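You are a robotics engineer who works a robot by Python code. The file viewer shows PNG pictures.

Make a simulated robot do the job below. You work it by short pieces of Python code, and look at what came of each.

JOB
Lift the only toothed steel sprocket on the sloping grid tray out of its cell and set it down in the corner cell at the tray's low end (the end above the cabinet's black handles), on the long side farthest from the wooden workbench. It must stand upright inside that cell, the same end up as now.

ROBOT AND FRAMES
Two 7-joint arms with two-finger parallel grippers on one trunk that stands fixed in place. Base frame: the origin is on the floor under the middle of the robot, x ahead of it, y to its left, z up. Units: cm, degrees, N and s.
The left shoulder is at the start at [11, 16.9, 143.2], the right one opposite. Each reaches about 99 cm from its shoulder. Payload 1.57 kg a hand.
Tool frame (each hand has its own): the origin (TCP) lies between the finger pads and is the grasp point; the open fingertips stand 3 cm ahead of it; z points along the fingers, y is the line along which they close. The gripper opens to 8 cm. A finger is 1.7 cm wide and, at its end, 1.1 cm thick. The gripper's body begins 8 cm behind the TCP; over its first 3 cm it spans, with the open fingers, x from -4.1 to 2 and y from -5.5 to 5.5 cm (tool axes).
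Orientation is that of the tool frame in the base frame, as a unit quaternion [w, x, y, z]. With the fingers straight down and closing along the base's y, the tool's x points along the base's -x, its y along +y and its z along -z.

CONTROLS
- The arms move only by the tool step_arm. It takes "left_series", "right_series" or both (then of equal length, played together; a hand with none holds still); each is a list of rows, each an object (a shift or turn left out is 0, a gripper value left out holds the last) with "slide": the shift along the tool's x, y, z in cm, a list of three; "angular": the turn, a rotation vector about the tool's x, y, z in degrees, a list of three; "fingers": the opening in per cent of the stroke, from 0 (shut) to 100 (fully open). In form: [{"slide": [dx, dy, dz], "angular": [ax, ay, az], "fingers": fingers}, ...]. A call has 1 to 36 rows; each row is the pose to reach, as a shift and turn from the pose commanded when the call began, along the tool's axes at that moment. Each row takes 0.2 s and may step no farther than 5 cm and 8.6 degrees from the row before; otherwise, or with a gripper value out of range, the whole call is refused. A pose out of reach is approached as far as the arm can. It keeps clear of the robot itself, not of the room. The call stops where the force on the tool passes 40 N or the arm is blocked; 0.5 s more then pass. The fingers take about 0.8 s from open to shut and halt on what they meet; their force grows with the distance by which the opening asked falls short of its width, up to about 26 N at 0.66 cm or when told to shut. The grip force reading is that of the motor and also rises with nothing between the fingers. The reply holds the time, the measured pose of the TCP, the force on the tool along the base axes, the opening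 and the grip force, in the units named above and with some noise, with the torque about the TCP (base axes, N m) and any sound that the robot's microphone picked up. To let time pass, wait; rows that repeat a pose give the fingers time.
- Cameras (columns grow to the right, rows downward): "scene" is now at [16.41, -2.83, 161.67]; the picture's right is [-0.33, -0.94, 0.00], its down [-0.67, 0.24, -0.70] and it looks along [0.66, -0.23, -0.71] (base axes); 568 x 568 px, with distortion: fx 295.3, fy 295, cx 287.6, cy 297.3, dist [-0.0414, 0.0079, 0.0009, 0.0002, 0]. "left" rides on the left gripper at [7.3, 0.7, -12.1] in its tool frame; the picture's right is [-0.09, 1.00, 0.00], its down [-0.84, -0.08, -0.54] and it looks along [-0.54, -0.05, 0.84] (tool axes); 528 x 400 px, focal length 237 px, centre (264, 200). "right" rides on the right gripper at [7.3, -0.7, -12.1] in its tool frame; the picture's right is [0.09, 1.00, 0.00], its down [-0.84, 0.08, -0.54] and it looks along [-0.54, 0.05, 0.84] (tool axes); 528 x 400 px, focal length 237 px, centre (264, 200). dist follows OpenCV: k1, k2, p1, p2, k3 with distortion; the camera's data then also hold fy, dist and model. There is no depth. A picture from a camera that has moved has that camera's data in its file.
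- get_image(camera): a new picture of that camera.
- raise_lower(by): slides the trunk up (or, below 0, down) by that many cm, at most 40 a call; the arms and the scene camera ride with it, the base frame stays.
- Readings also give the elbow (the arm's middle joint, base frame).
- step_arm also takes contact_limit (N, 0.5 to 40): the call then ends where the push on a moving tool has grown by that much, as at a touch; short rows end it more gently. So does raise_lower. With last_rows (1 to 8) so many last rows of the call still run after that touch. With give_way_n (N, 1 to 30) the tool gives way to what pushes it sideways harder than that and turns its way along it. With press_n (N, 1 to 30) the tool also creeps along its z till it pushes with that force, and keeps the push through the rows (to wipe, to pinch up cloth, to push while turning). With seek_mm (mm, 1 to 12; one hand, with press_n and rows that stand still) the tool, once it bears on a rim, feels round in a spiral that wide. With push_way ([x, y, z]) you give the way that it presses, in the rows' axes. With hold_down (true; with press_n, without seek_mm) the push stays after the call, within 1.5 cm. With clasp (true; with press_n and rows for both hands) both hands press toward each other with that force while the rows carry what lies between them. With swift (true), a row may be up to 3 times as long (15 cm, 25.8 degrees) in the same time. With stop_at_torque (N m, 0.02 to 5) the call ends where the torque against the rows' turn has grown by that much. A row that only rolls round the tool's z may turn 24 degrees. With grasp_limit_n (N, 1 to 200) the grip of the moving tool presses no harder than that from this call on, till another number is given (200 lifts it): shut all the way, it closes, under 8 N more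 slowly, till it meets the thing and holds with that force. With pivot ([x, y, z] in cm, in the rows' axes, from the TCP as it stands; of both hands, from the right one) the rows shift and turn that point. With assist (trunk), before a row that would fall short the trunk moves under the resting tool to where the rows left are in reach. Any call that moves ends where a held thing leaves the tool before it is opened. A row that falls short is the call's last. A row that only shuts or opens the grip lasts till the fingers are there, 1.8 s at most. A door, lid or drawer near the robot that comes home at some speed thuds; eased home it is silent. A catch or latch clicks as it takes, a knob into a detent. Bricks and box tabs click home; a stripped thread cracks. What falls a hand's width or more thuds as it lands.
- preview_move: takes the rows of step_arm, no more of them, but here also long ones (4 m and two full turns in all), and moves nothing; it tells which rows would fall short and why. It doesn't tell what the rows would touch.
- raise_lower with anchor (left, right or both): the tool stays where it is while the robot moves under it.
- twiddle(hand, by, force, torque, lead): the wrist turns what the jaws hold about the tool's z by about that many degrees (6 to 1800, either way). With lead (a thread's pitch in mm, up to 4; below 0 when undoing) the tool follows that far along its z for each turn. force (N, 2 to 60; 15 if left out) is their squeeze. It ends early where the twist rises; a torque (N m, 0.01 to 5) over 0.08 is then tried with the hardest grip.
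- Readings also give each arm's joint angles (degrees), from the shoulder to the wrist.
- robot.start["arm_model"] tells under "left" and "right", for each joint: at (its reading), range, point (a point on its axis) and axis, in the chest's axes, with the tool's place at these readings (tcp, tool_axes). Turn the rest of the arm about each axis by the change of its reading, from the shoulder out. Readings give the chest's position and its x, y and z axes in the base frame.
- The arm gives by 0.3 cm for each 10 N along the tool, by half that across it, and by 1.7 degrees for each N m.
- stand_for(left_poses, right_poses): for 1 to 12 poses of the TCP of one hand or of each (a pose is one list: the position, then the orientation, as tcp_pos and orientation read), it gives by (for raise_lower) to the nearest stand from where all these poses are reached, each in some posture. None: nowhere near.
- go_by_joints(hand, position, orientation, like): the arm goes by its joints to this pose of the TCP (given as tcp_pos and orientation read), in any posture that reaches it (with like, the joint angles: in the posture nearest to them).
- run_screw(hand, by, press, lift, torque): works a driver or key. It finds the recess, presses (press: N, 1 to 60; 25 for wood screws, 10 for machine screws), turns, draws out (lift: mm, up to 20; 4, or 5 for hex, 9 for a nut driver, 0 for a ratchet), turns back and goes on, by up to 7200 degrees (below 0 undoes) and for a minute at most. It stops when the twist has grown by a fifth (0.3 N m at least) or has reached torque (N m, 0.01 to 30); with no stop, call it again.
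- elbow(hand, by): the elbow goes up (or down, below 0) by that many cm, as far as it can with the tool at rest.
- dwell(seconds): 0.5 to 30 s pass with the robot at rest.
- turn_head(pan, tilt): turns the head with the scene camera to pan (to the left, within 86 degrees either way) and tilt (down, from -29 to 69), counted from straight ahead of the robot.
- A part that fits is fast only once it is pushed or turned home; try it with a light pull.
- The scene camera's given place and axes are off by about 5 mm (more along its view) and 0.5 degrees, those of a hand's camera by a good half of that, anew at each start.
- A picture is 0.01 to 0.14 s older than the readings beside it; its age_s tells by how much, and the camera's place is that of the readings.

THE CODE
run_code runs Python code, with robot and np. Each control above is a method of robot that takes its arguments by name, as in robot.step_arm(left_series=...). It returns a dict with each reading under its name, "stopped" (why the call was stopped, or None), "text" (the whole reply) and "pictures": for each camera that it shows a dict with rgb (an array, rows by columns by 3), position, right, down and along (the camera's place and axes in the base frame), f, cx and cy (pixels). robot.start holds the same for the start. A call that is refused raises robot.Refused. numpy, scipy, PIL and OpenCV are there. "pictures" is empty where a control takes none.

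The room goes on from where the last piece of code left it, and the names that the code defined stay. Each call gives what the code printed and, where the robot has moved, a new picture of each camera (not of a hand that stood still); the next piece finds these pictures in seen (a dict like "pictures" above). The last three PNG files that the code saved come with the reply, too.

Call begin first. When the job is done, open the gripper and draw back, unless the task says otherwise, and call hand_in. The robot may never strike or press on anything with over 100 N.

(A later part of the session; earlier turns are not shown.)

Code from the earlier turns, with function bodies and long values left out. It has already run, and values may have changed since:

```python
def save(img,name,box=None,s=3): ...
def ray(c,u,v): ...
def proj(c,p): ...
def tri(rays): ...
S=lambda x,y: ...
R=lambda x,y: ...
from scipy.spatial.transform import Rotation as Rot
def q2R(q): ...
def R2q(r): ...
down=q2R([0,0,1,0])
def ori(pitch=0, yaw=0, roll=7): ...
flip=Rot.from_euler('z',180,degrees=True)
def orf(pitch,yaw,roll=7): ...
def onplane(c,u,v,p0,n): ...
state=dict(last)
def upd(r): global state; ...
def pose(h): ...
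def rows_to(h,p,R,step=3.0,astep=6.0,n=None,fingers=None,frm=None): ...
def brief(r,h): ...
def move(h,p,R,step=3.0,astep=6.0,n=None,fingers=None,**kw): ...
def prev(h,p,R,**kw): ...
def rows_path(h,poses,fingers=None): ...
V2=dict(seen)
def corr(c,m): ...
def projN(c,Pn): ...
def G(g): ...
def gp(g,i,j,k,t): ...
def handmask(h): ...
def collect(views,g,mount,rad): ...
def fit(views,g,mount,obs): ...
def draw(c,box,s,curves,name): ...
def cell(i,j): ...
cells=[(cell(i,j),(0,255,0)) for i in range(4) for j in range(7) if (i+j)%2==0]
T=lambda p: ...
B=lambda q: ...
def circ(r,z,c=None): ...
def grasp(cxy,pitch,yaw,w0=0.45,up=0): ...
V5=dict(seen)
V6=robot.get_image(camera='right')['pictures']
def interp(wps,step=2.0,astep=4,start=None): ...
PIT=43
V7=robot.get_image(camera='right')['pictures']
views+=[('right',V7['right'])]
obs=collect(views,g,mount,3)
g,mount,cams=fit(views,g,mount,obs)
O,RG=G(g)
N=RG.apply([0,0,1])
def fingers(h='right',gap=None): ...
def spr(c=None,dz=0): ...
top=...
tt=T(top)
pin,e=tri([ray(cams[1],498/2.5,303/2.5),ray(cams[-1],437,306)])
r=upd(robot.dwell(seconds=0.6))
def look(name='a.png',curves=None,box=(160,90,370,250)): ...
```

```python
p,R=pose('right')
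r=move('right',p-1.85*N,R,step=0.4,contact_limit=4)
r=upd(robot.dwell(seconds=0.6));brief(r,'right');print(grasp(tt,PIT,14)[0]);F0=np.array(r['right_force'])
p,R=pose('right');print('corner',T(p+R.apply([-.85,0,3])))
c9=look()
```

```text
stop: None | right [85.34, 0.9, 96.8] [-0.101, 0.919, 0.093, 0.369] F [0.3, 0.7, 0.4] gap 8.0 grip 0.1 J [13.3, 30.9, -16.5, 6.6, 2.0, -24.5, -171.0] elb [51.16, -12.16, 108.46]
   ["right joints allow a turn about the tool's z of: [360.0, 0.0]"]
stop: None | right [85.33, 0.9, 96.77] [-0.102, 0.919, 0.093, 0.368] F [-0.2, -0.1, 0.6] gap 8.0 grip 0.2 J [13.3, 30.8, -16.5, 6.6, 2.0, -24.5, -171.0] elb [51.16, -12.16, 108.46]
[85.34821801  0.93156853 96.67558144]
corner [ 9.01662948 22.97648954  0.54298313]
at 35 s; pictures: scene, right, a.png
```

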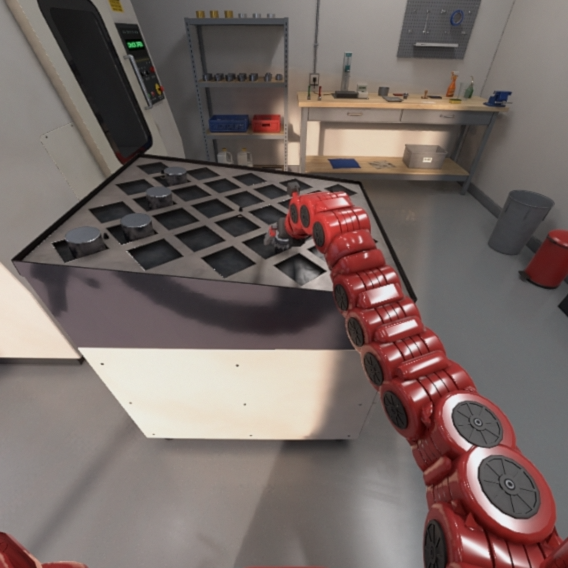

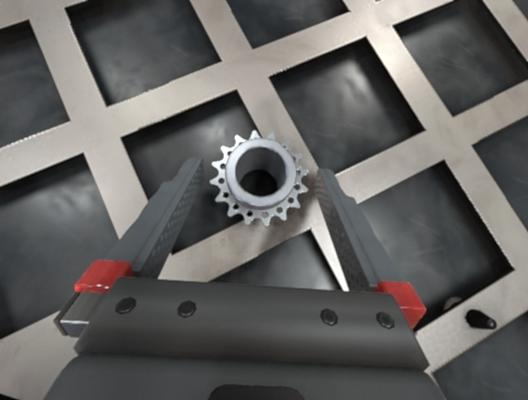

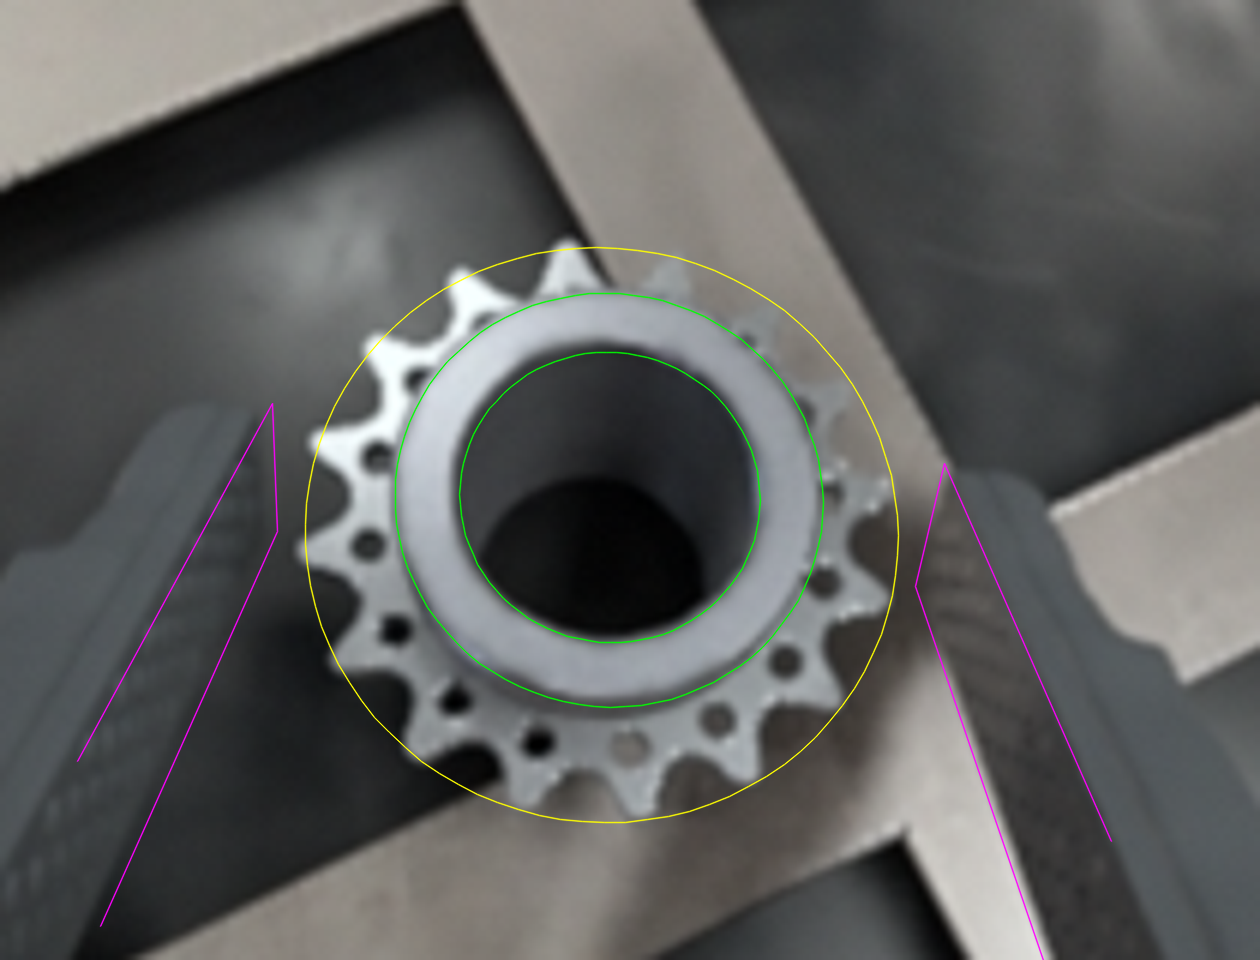

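```python
p,R=pose('right')
fw=RG.apply([np.cos(np.radians(14)),np.sin(np.radians(14)),0])
r=move('right',p+0.25*fw-0.1*N,R,n=2,contact_limit=4)
r=upd(robot.step_arm(right_series=[{'fingers':f} for f in (94,91,88,85,82,79,76,72,65,50,0,0)]));brief(r,'right')
r=upd(robot.dwell(seconds=0.6));brief(r,'right');print(r['right_torque'])
pg,Rg_=pose('right');print('corner',T(pg+Rg_.apply([-.85,0,3])))
c10=look()
```

```text
stop: None | right [85.45, 0.92, 96.65] [-0.102, 0.919, 0.093, 0.368] F [0.3, 0.1, 0.8] gap 8.0 grip 0.1 J [12.9, 31.2, -16.2, 6.1, 2.7, -24.0, -171.0] elb [51.16, -11.92, 108.92]
   ["right joints allow a turn about the tool's z of: [360.0, 0.0]"]
stop: None | right [85.59, 1.09, 96.93] [-0.1, 0.919, 0.093, 0.37] F [-1.3, -0.3, 1.6] gap 6.7 grip 25.0 J [12.9, 31.3, -16.2, 6.0, 2.5, -24.0, -170.8] elb [51.14, -12.16, 108.77]
   ["right joints allow a turn about the tool's z of: [360.0, 0.0]"]
stop: None | right [85.59, 1.1, 96.92] [-0.1, 0.919, 0.093, 0.37] F [-0.2, 0.4, 2.9] gap 6.7 grip 25.7 J [13.0, 31.2, -16.3, 6.0, 2.4, -24.0, -170.8] elb [51.26, -12.17, 108.8]
[0.0, -0.1, 0.02]
corner [ 9.28898265 23.18190031  0.67251874]
at 41 s; pictures: scene, right, a.png
```

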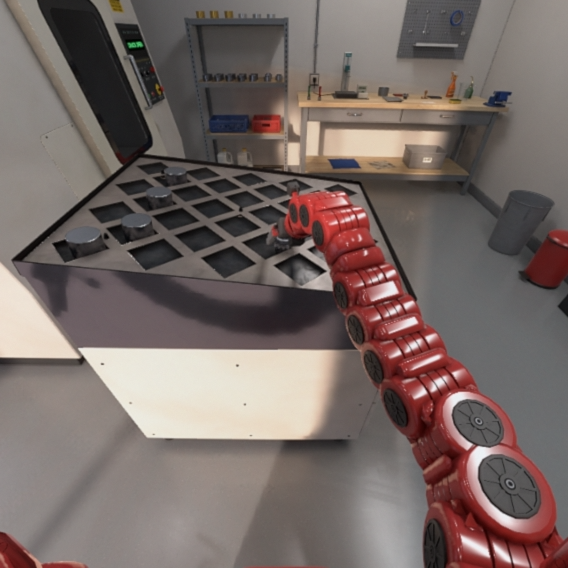

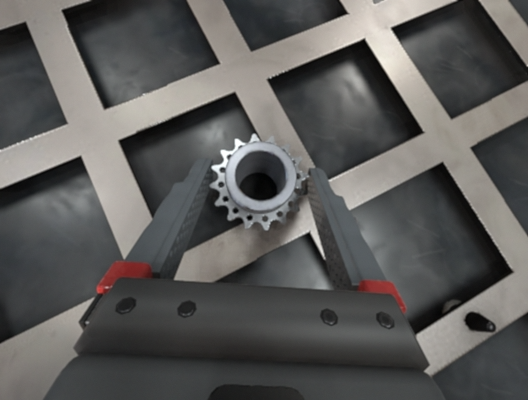

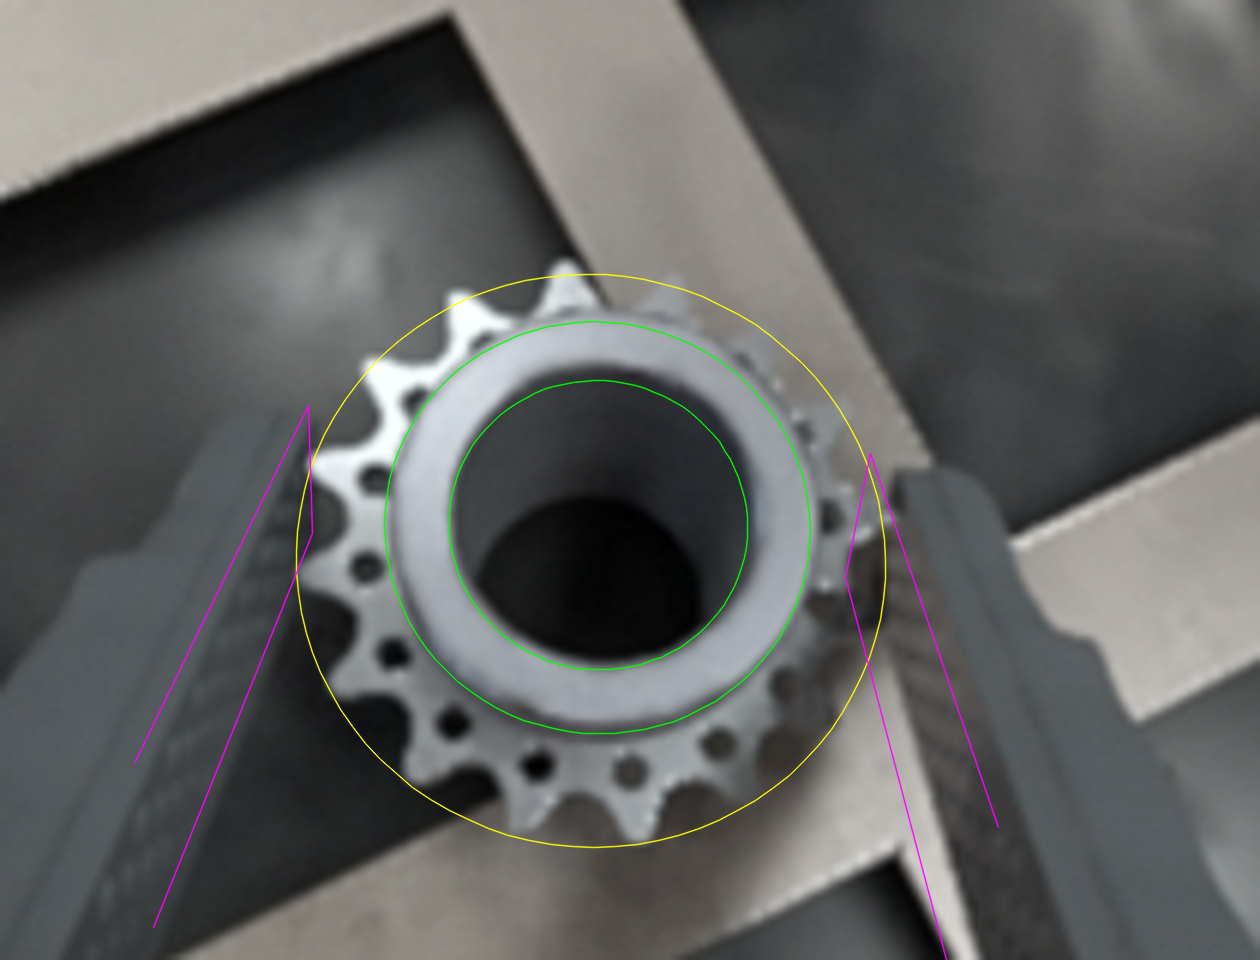

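```python
p,R=pose('right');uy=RG.apply([0,1,0])
path=interp([(p+0.4*N+0.3*uy,R),(p+2.2*N+0.5*uy,R)],step=0.4)
r=upd(robot.step_arm(right_series=rows_path('right',path),contact_limit=14));brief(r,'right')
r=upd(robot.dwell(seconds=1.0));brief(r,'right');print(r['right_torque'])
def held():
    p,R=pose('right')
    return [(p+R.apply(Rg_.inv().apply(cv-pg)),col) for cv,col in spr()]
c11=look(curves=held())
```

```text
stop: None | right [85.58, 1.35, 98.82] [-0.099, 0.92, 0.092, 0.368] F [0.8, -0.3, -2.6] gap 6.7 grip 25.8 J [11.8, 32.8, -15.4, 5.0, 4.6, -24.0, -170.4] elb [51.25, -11.86, 110.72]
   ["right joints allow a turn about the tool's z of: [360.0, 0.0]"]
stop: None | right [85.58, 1.34, 98.81] [-0.099, 0.92, 0.092, 0.368] F [-0.4, 0.4, -2.6] gap 6.7 grip 25.9 J [11.8, 32.8, -15.4, 5.0, 4.6, -24.0, -170.4] elb [51.25, -11.86, 110.72]
[0.0, 0.02, 0.02]
at 44 s; pictures: scene, right, a.png
```

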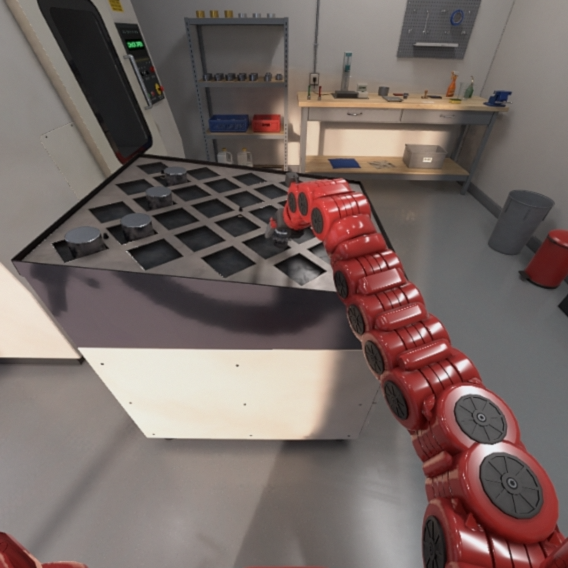

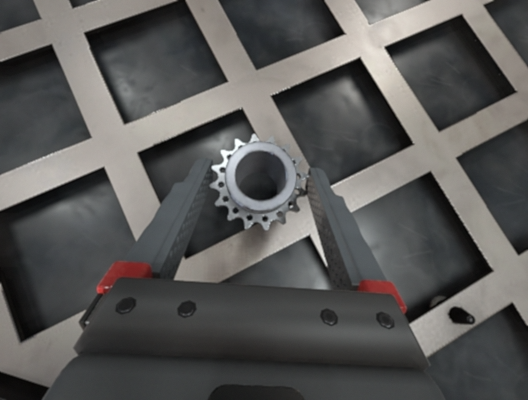

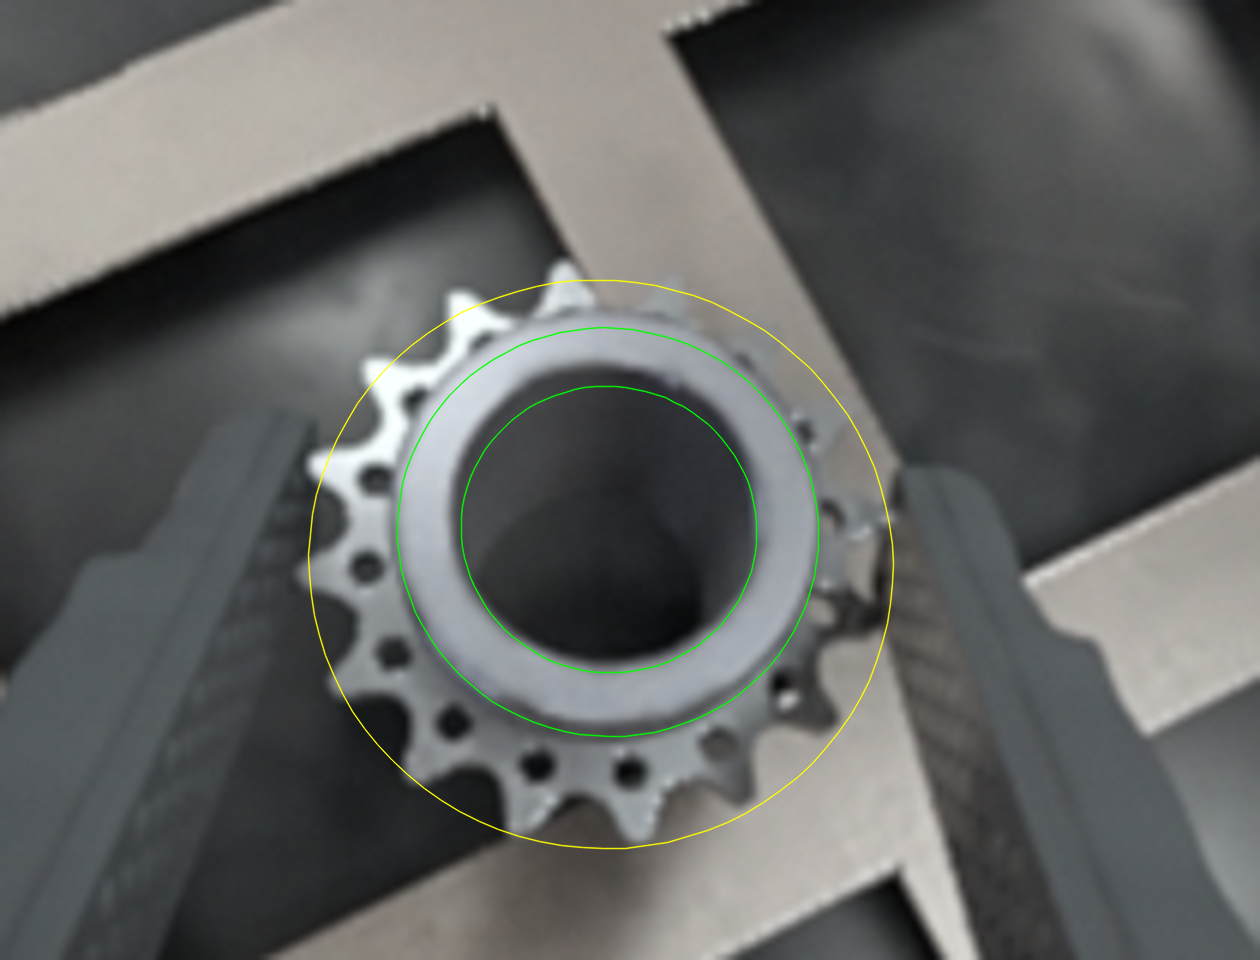

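```python
def carry(cxy,dyaw,up):
    Z=RG*Rot.from_euler('z',dyaw,degrees=True)*RG.inv()
    return B([cxy[0],cxy[1],up])+Z.apply(pg-B([tt[0],tt[1],0])),Z*Rg_
GOAL=[0,-1.5]
wps=[carry([tt[0],tt[1]+.5],0,6),carry(GOAL,-39,6)]
full=interp(wps+[carry(GOAL,-39,0),carry(GOAL,-39,7)],step=2,astep=4)
t=robot.preview_move(right_series=rows_path('right',full))['text'];print(len(full),t)
if 'every row' in t:
    path=interp(wps,step=1.0,astep=2);print(len(path))
    r=upd(robot.step_arm(right_series=rows_path('right',path)));brief(r,'right')
    r=upd(robot.dwell(seconds=1.0));brief(r,'right');print(r['right_torque'],carry(GOAL,-39,6)[0])
    c12=look(curves=held()+cells+[(circ(2.0,-1,GOAL),(0,255,255))])
```

```text
24 every row is in reach
31
stop: None | right [76.54, -23.42, 100.07] [0.02, 0.912, -0.222, 0.346] F [0.5, -0.2, -2.1] gap 6.7 grip 25.6 J [42.0, 26.3, -32.9, 15.4, -35.1, -35.7, -155.2] elb [45.77, -19.4, 106.49]
   ["right joints allow a turn about the tool's z of: [330.0, -20.0]"]
stop: None | right [76.54, -23.43, 100.09] [0.02, 0.911, -0.221, 0.347] F [0.0, -0.3, -1.8] gap 6.7 grip 25.3 J [42.0, 26.3, -32.9, 15.4, -35.1, -35.7, -155.2] elb [45.77, -19.4, 106.49]
[0.03, 0.03, -0.02] [ 76.72384133 -23.19564054 100.00921438]
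at 52 s; pictures: scene, right, a.png
```

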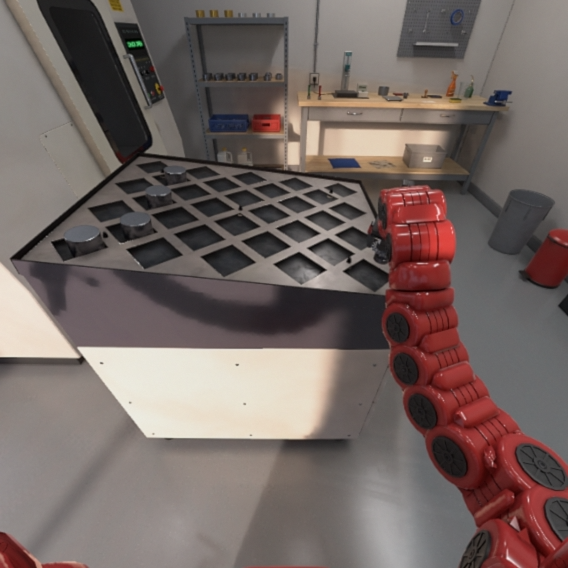

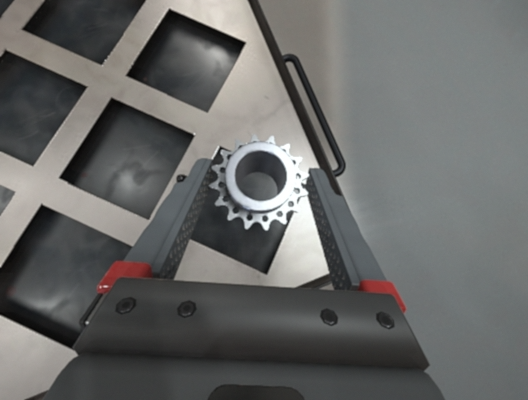

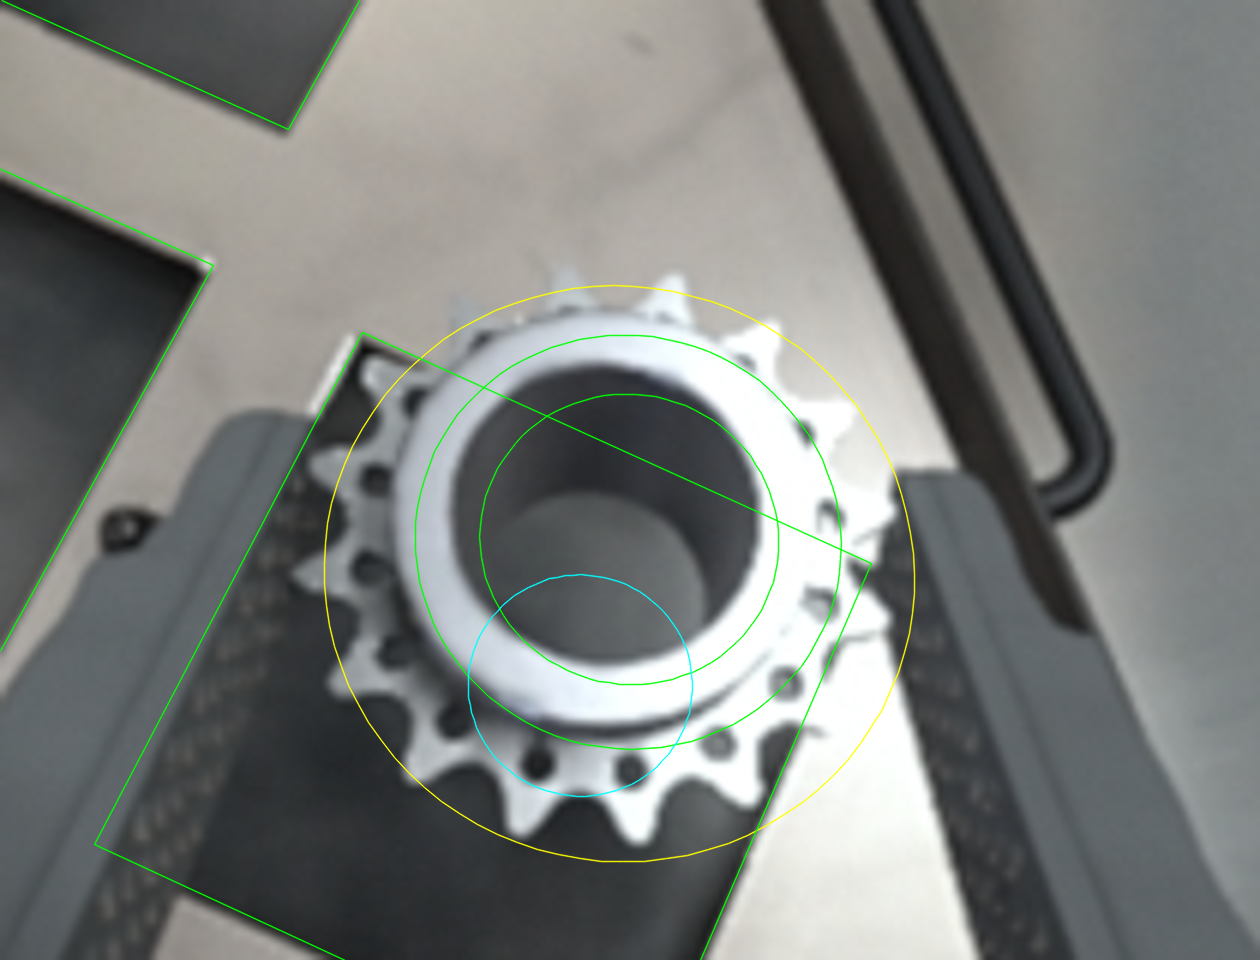

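```python
r=move('right',*carry(GOAL,-39,1.2),step=0.6,contact_limit=5)
r=upd(robot.dwell(seconds=1.0));brief(r,'right');print(r['right_torque'],carry(GOAL,-39,1.2)[0])
def spos():
    p,R=pose('right');q=p+R.apply(Rg_.inv().apply(B([tt[0],tt[1],0])-pg));ax=RG.inv().apply(R.apply(Rg_.inv().apply(N)))
    print('sprocket in tray',T(q).round(2),'axis',ax.round(3))
spos()
c13=look(curves=cells+[(circ(2.0,-1,GOAL),(0,255,255))])
```

```text
stop: stopped in row 9 (right hand): the held thing left the tool; the commanded pose is now the measured one | right [76.81, -22.72, 95.39] [0.025, 0.911, -0.223, 0.346] F [0.2, 0.5, -3.0] gap 4.51 grip 26.0 J [32.1, 22.5, -29.8, 17.9, -44.1, -34.9, -162.2] elb [45.91, -15.9, 102.29]
   ["right joints allow a turn about the tool's z of: [330.0, -10.0]", 'stopped in row 9 (right hand): the held thing left the tool; the commanded pose is now the measured one']
stop: None | right [76.68, -22.59, 95.6] [0.025, 0.912, -0.223, 0.344] F [0.3, -0.4, -2.6] gap 4.51 grip 26.4 J [32.2, 22.6, -29.7, 17.9, -43.7, -35.0, -162.0] elb [46.05, -15.86, 102.36]
[0.03, 0.04, -0.02] [ 76.72161861 -22.61527861  95.24442949]
sprocket in tray [-0.05 -1.43  1.55] axis [ 0.001 -0.001  1.   ]
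at 55 s; pictures: scene, right, a.png
```

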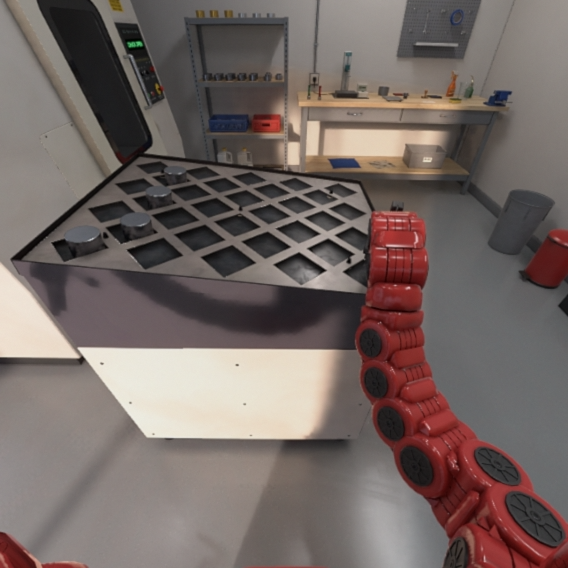

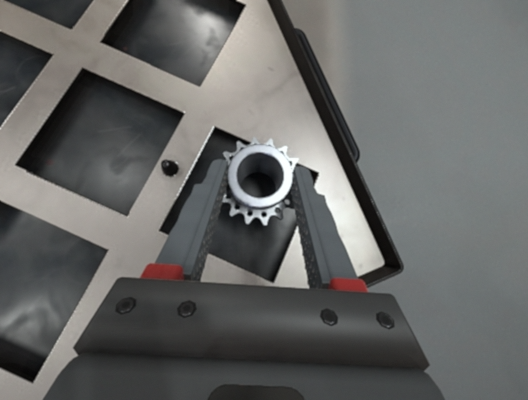

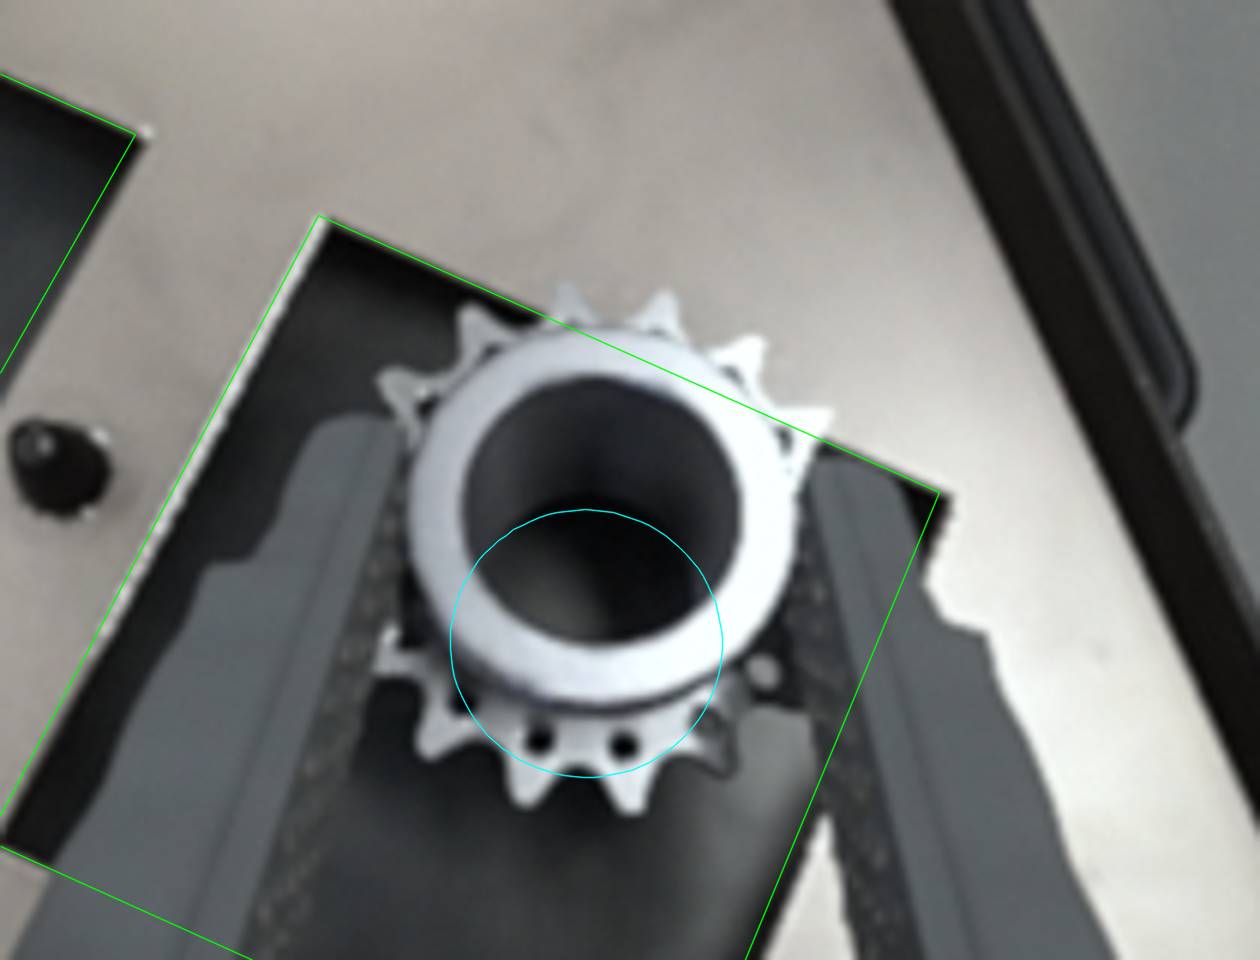

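```python
p,R=pose('right')
r=move('right',p-0.6*N,R,n=8,contact_limit=3)
r=upd(robot.dwell(seconds=1.0));brief(r,'right');print(r['right_torque'])
spos()
c14=look(curves=cells+spr(GOAL))
```

```text
stop: stopped in row 7 (right hand): the force on the tool changed by as much as was asked; the commanded pose now lies on the row's line, as far along as the tool got | right [76.67, -22.6, 95.31] [0.025, 0.912, -0.223, 0.344] F [-0.1, -0.7, 0.0] gap 4.51 grip 25.4 J [32.1, 22.4, -29.9, 17.9, -44.1, -34.9, -162.2] elb [46.0, -15.94, 102.14]
   ["right joints allow a turn about the tool's z of: [330.0, -10.0]", "stopped in row 7 (right hand): the force on the tool changed by as much as was asked; the commanded pose now lies on the row's line, as far along as the tool got"]
stop: None | right [76.67, -22.6, 95.31] [0.025, 0.912, -0.223, 0.344] F [0.4, 0.3, 0.6] gap 4.51 grip 26.5 J [32.1, 22.4, -29.9, 17.9, -44.1, -34.9, -162.2] elb [45.88, -15.77, 102.41]
[0.05, 0.02, 0.0]
sprocket in tray [-0.06 -1.48  1.26] axis [ 0.001 -0.001  1.   ]
at 58 s; pictures: scene, a.png
```

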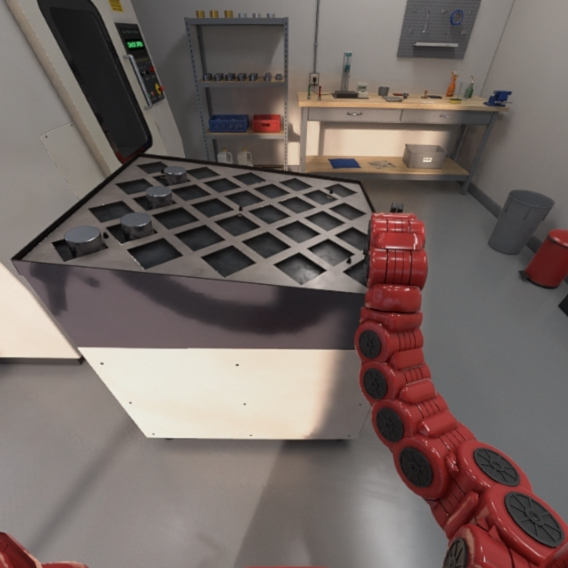

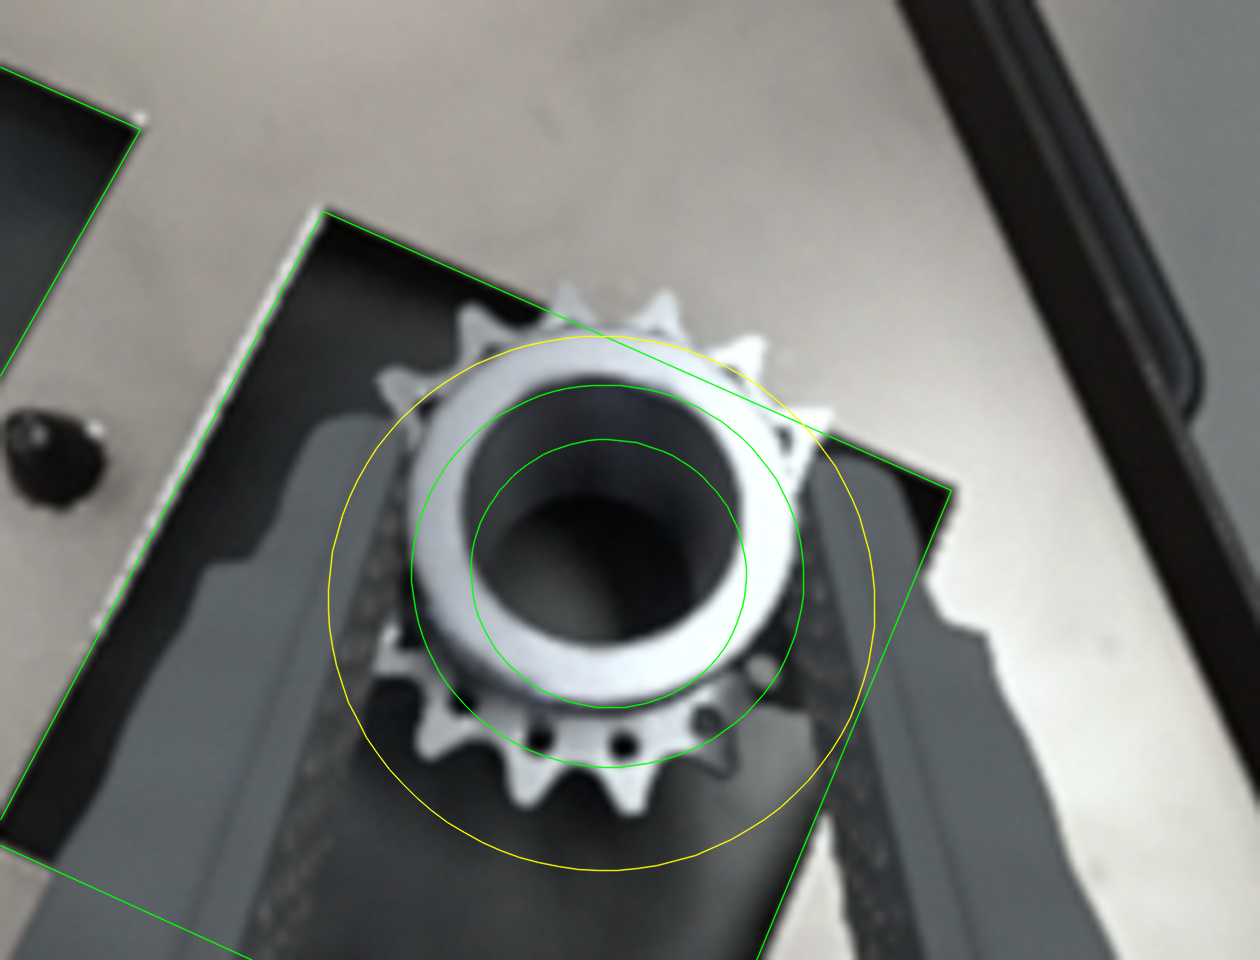

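```python
r=upd(robot.step_arm(right_series=[{'fingers':f} for f in (45,52,55,57,59,62,66,72,80,90,100,100)]));brief(r,'right')
r=upd(robot.dwell(seconds=1.5));brief(r,'right')
c15=look(curves=cells+spr([0.68,-1.82]))
```

```text
stop: None | right [76.82, -22.63, 95.25] [0.025, 0.912, -0.223, 0.344] F [-0.4, 0.7, -0.5] gap 7.99 grip 0.1 J [32.2, 22.5, -29.8, 17.8, -44.0, -34.8, -162.0] elb [45.88, -15.77, 102.41]
   ["right joints allow a turn about the tool's z of: [330.0, -10.0]"]
stop: None | right [76.82, -22.62, 95.25] [0.025, 0.912, -0.223, 0.344] F [-0.6, 0.6, 0.2] gap 7.99 grip 0.1 J [32.2, 22.5, -29.8, 17.8, -44.0, -34.8, -162.0] elb [45.88, -15.77, 102.41]
at 63 s; pictures: scene, right, a.png
```

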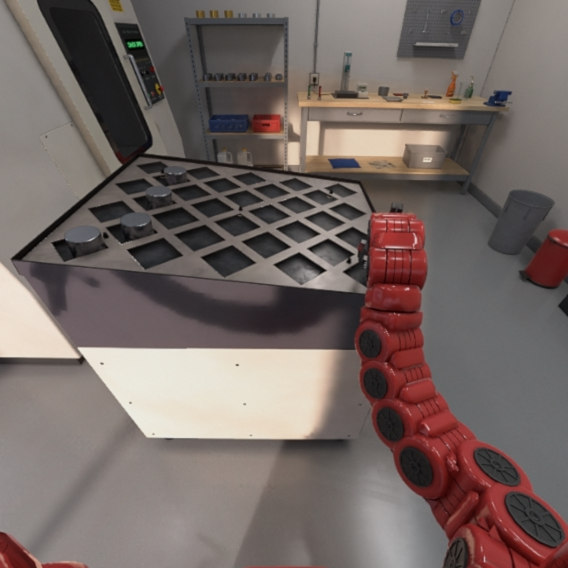

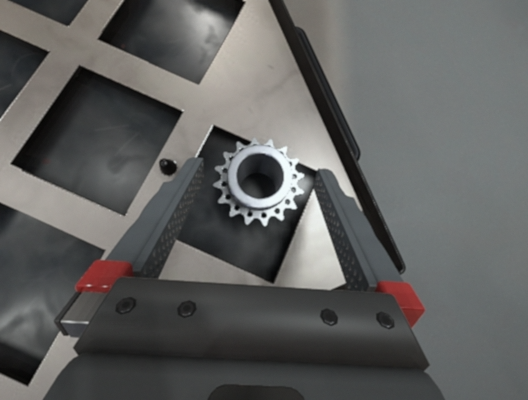

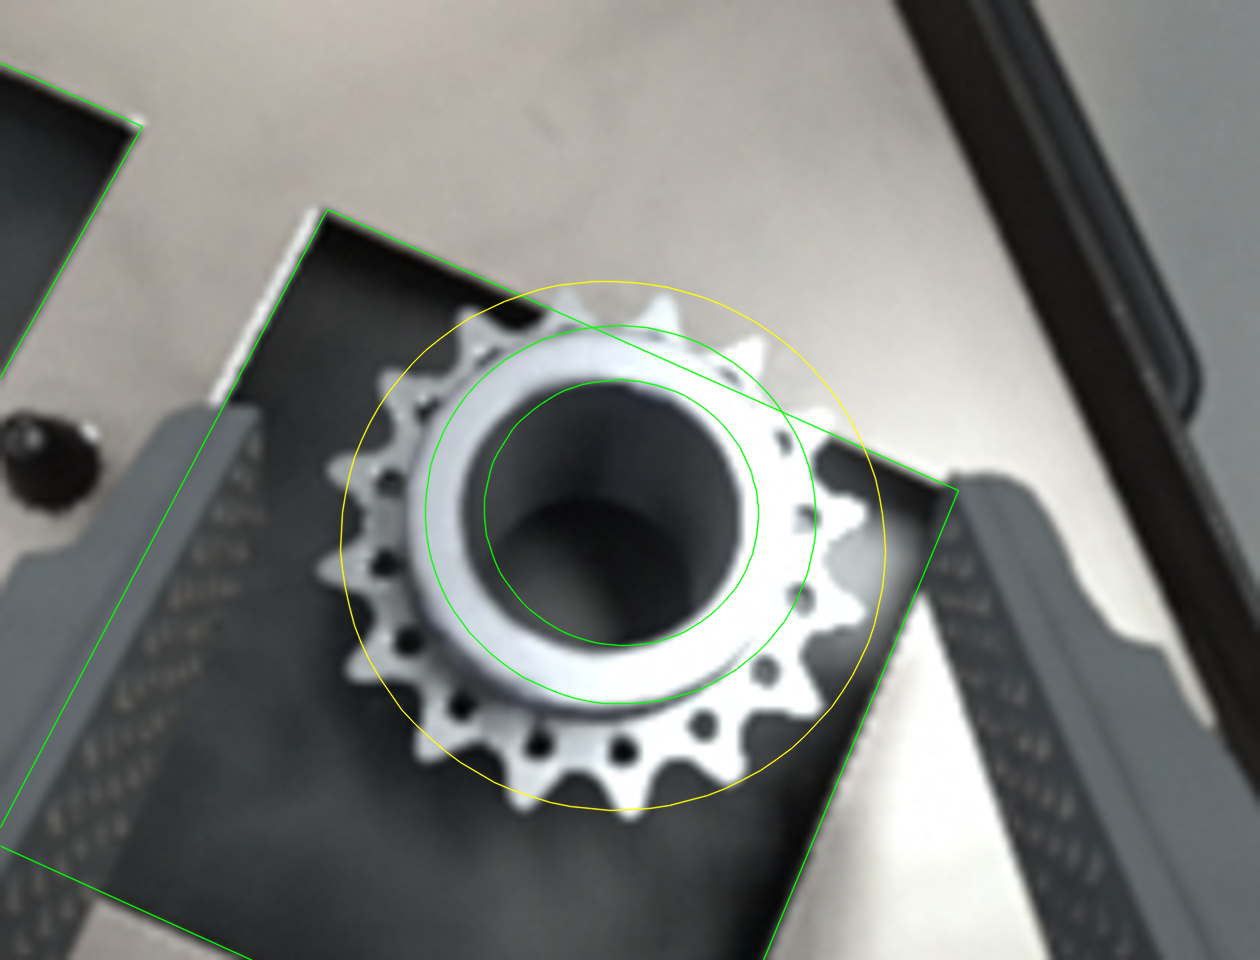

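```python
p,R=pose('right')
r=move('right',p+7*N,R,step=1.0,contact_limit=6)
r=upd(robot.dwell(seconds=0.8))
W1=robot.get_image(camera='right')['pictures']['right']
tgt=(np.array([77.,-11,109]),RG*Rot.from_euler('z',-12,degrees=True)*Rot.from_euler('y',-46,degrees=True)*down*flip)
rows=rows_to('right',*tgt,step=1.5);t=robot.preview_move(right_series=rows)['text'];print(t)
if 'every row' in t:
    r=upd(robot.step_arm(right_series=rows));brief(r,'right')
r=upd(robot.dwell(seconds=3))
W2=robot.get_image(camera='right')['pictures']['right']
views+=[('right',W1),('right',W2)]
obs=collect(views,g,mount,4);g,mount,cams=fit(views,g,mount,obs);O,RG=G(g)
cells=[(cell(i,j),(0,255,0)) for i in range(4) for j in range(7) if (i+j)%2==0]
boxes=[]
for c,nm in((cams[-2],'a.png'),(cams[-1],'b.png')):
    u,v=projN(c,B([.7,-1.6,2]))[0].astype(int);bx=(u-75,v-60,u+75,v+60);boxes.append(bx)
    draw(c,bx,8,cells+spr([0.72,-1.6]),nm)
print(boxes)
```

```text
stop: None | right [76.67, -23.54, 102.23] [0.026, 0.911, -0.224, 0.345] F [-0.6, -0.2, 0.8] gap 7.99 grip 0.1 J [38.3, 27.8, -29.5, 15.6, -30.7, -36.9, -154.6] elb [46.65, -19.32, 108.56]
   ["right joints allow a turn about the tool's z of: [330.0, -30.0]"]
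every row is in reach
stop: None | right [76.96, -11.0, 109.03] [-0.013, 0.917, -0.121, 0.38] F [0.9, 0.3, 0.6] gap 7.99 grip 0.1 J [32.9, 32.6, -29.2, 13.8, -16.9, -36.5, -149.1] elb [46.56, -15.24, 113.34]
   ["right joints allow a turn about the tool's z of: [330.0, -30.0]"]
2104 0.17 [ 77.7  -21.18  90.74   6.95   0.02   0.06   9.09   7.02] [ 0.29 -0.1  -0.54  0.05 -0.12 -0.18] [-0.15  0.01 -0.03 -0.07  0.18  0.08]
[(np.int64(180), np.int64(137), np.int64(330), np.int64(257)), (np.int64(282), np.int64(139), np.int64(432), np.int64(259))]
at 72 s; pictures: scene, right, a.png, b.png
```

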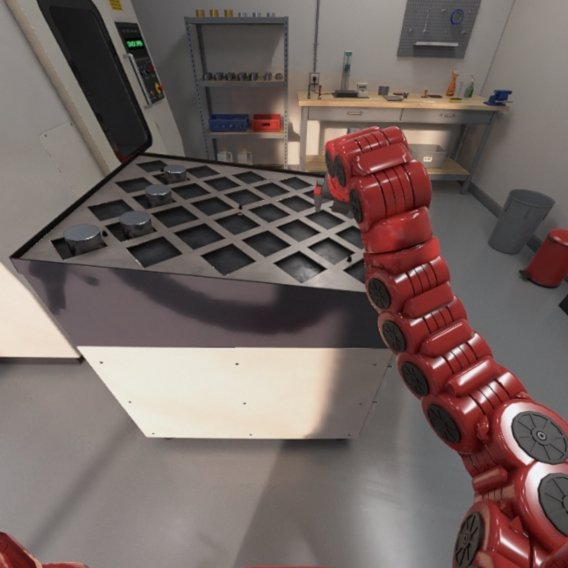

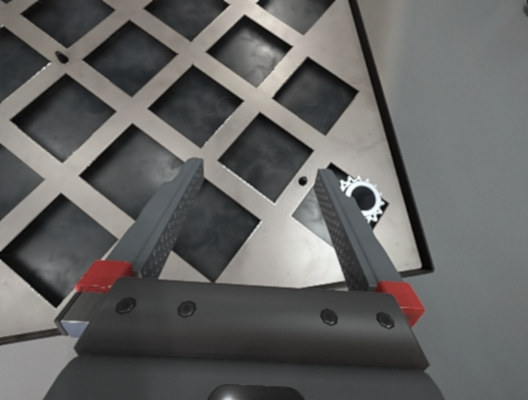

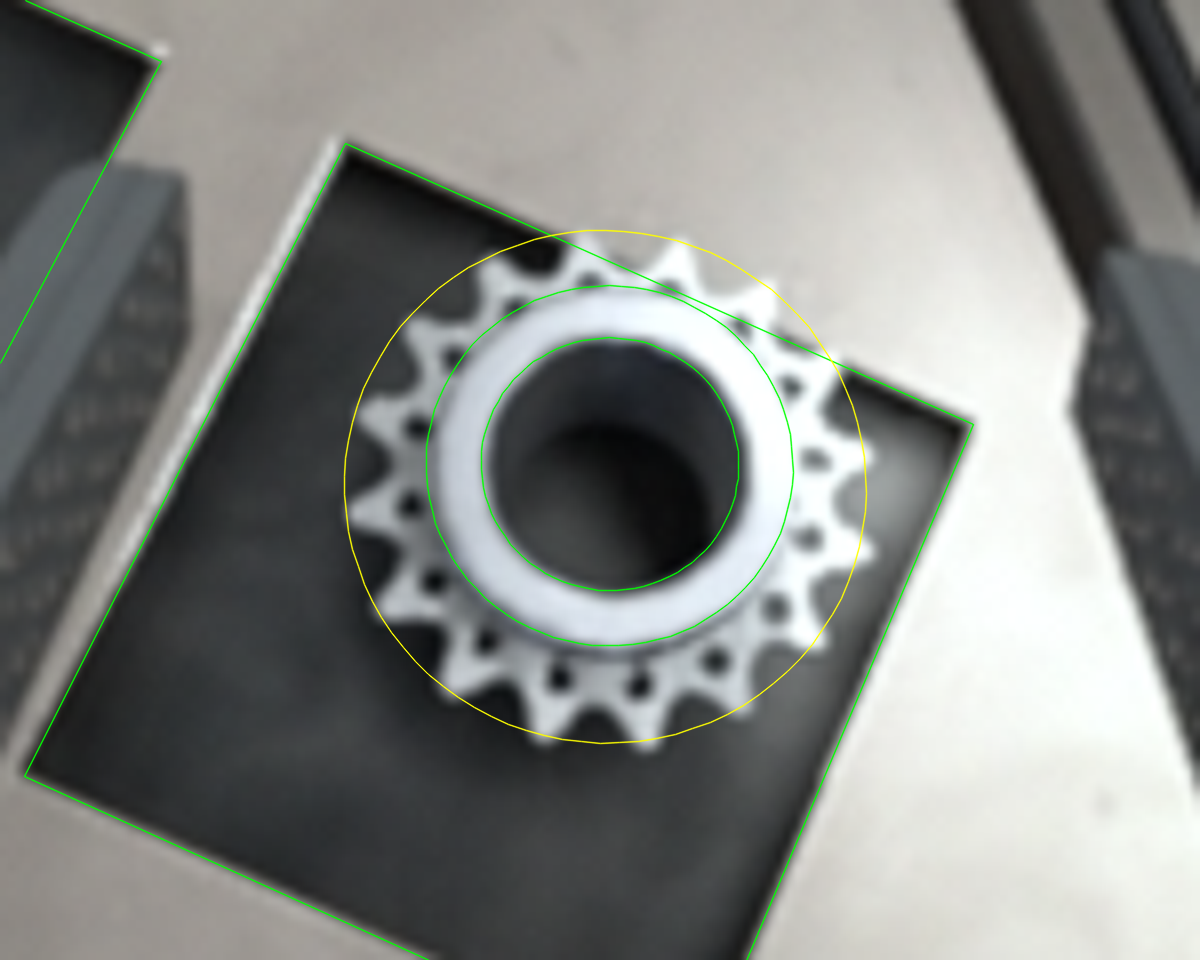

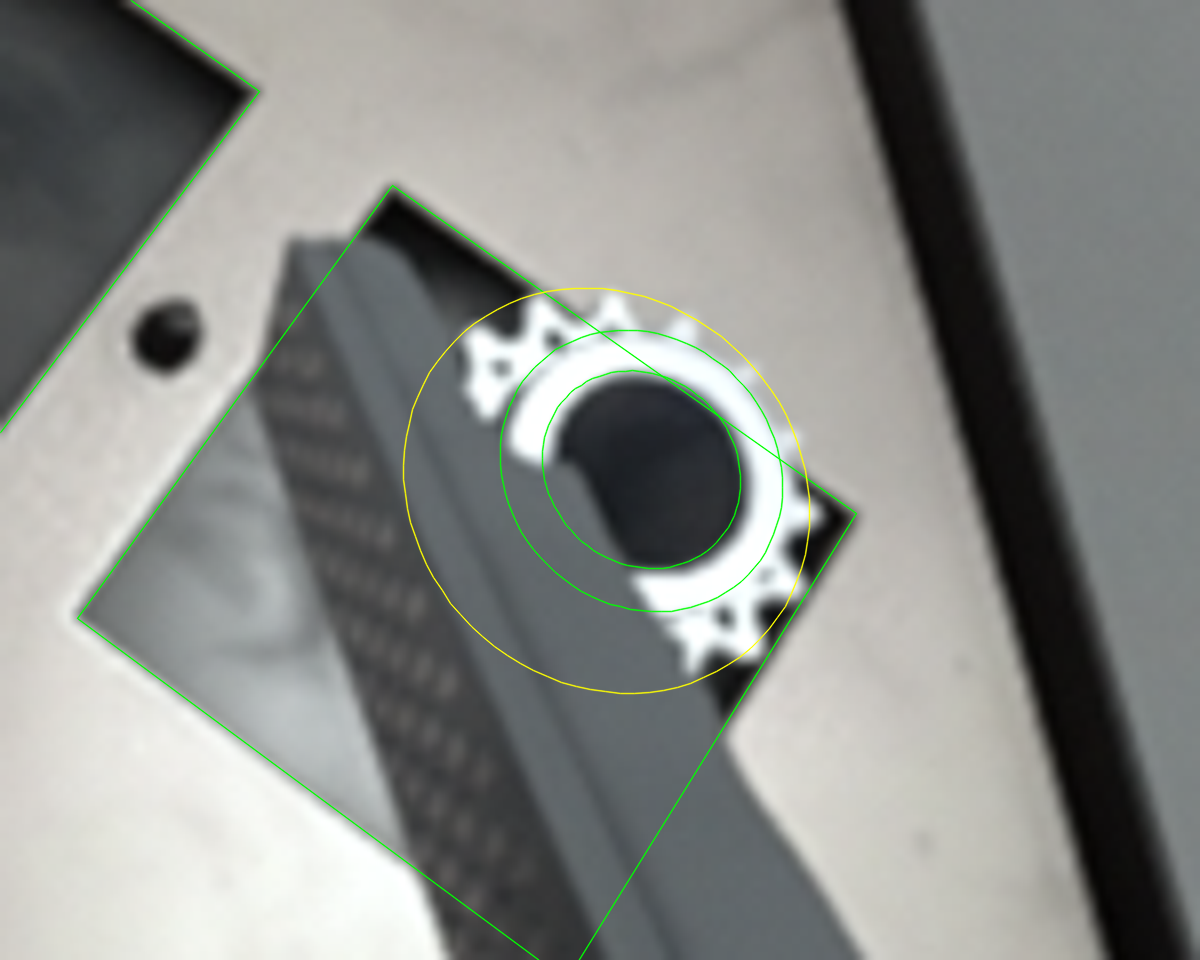

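```python
r=upd(robot.raise_lower(by=18));brief(r,'right')
p,Rr=pose('right');shr=np.array([11,-16.9,0])
path=[(shr+Rot.from_euler('z',-3*i,degrees=True).apply(p-shr),Rot.from_euler('z',-3*i,degrees=True)*Rr) for i in range(1,13)]
rows=rows_path('right',path);t=robot.preview_move(right_series=rows)['text'];print(t)
if 'every row' in t:
    r=upd(robot.step_arm(right_series=rows));brief(r,'right')
r=upd(robot.dwell(seconds=3))
s=robot.get_image(camera='scene')['pictures']['scene']
save(s['rgb'],'a.png',(30,170,420,380),3.5)
save(V2['scene']['rgb'],'b.png',(30,170,420,380),3.5)
```

```text
stop: None | right [77.02, -10.92, 126.99] [-0.013, 0.917, -0.12, 0.381] F [0.6, 0.1, 0.3] gap 7.99 grip 0.0 J [33.1, 32.5, -29.3, 13.9, -17.3, -36.5, -149.2] elb [46.21, -15.46, 131.39]
every row is in reach
stop: None | right [68.03, -50.86, 126.78] [0.102, 0.836, -0.395, 0.367] F [0.2, -0.4, 0.1] gap 7.99 grip 0.1 J [69.4, 31.9, -29.8, 14.0, -18.5, -36.2, -149.8] elb [40.38, -36.26, 131.02]
   ["right joints allow a turn about the tool's z of: [330.0, -30.0]"]
at 81 s; pictures: scene, right, left, a.png, b.png
```

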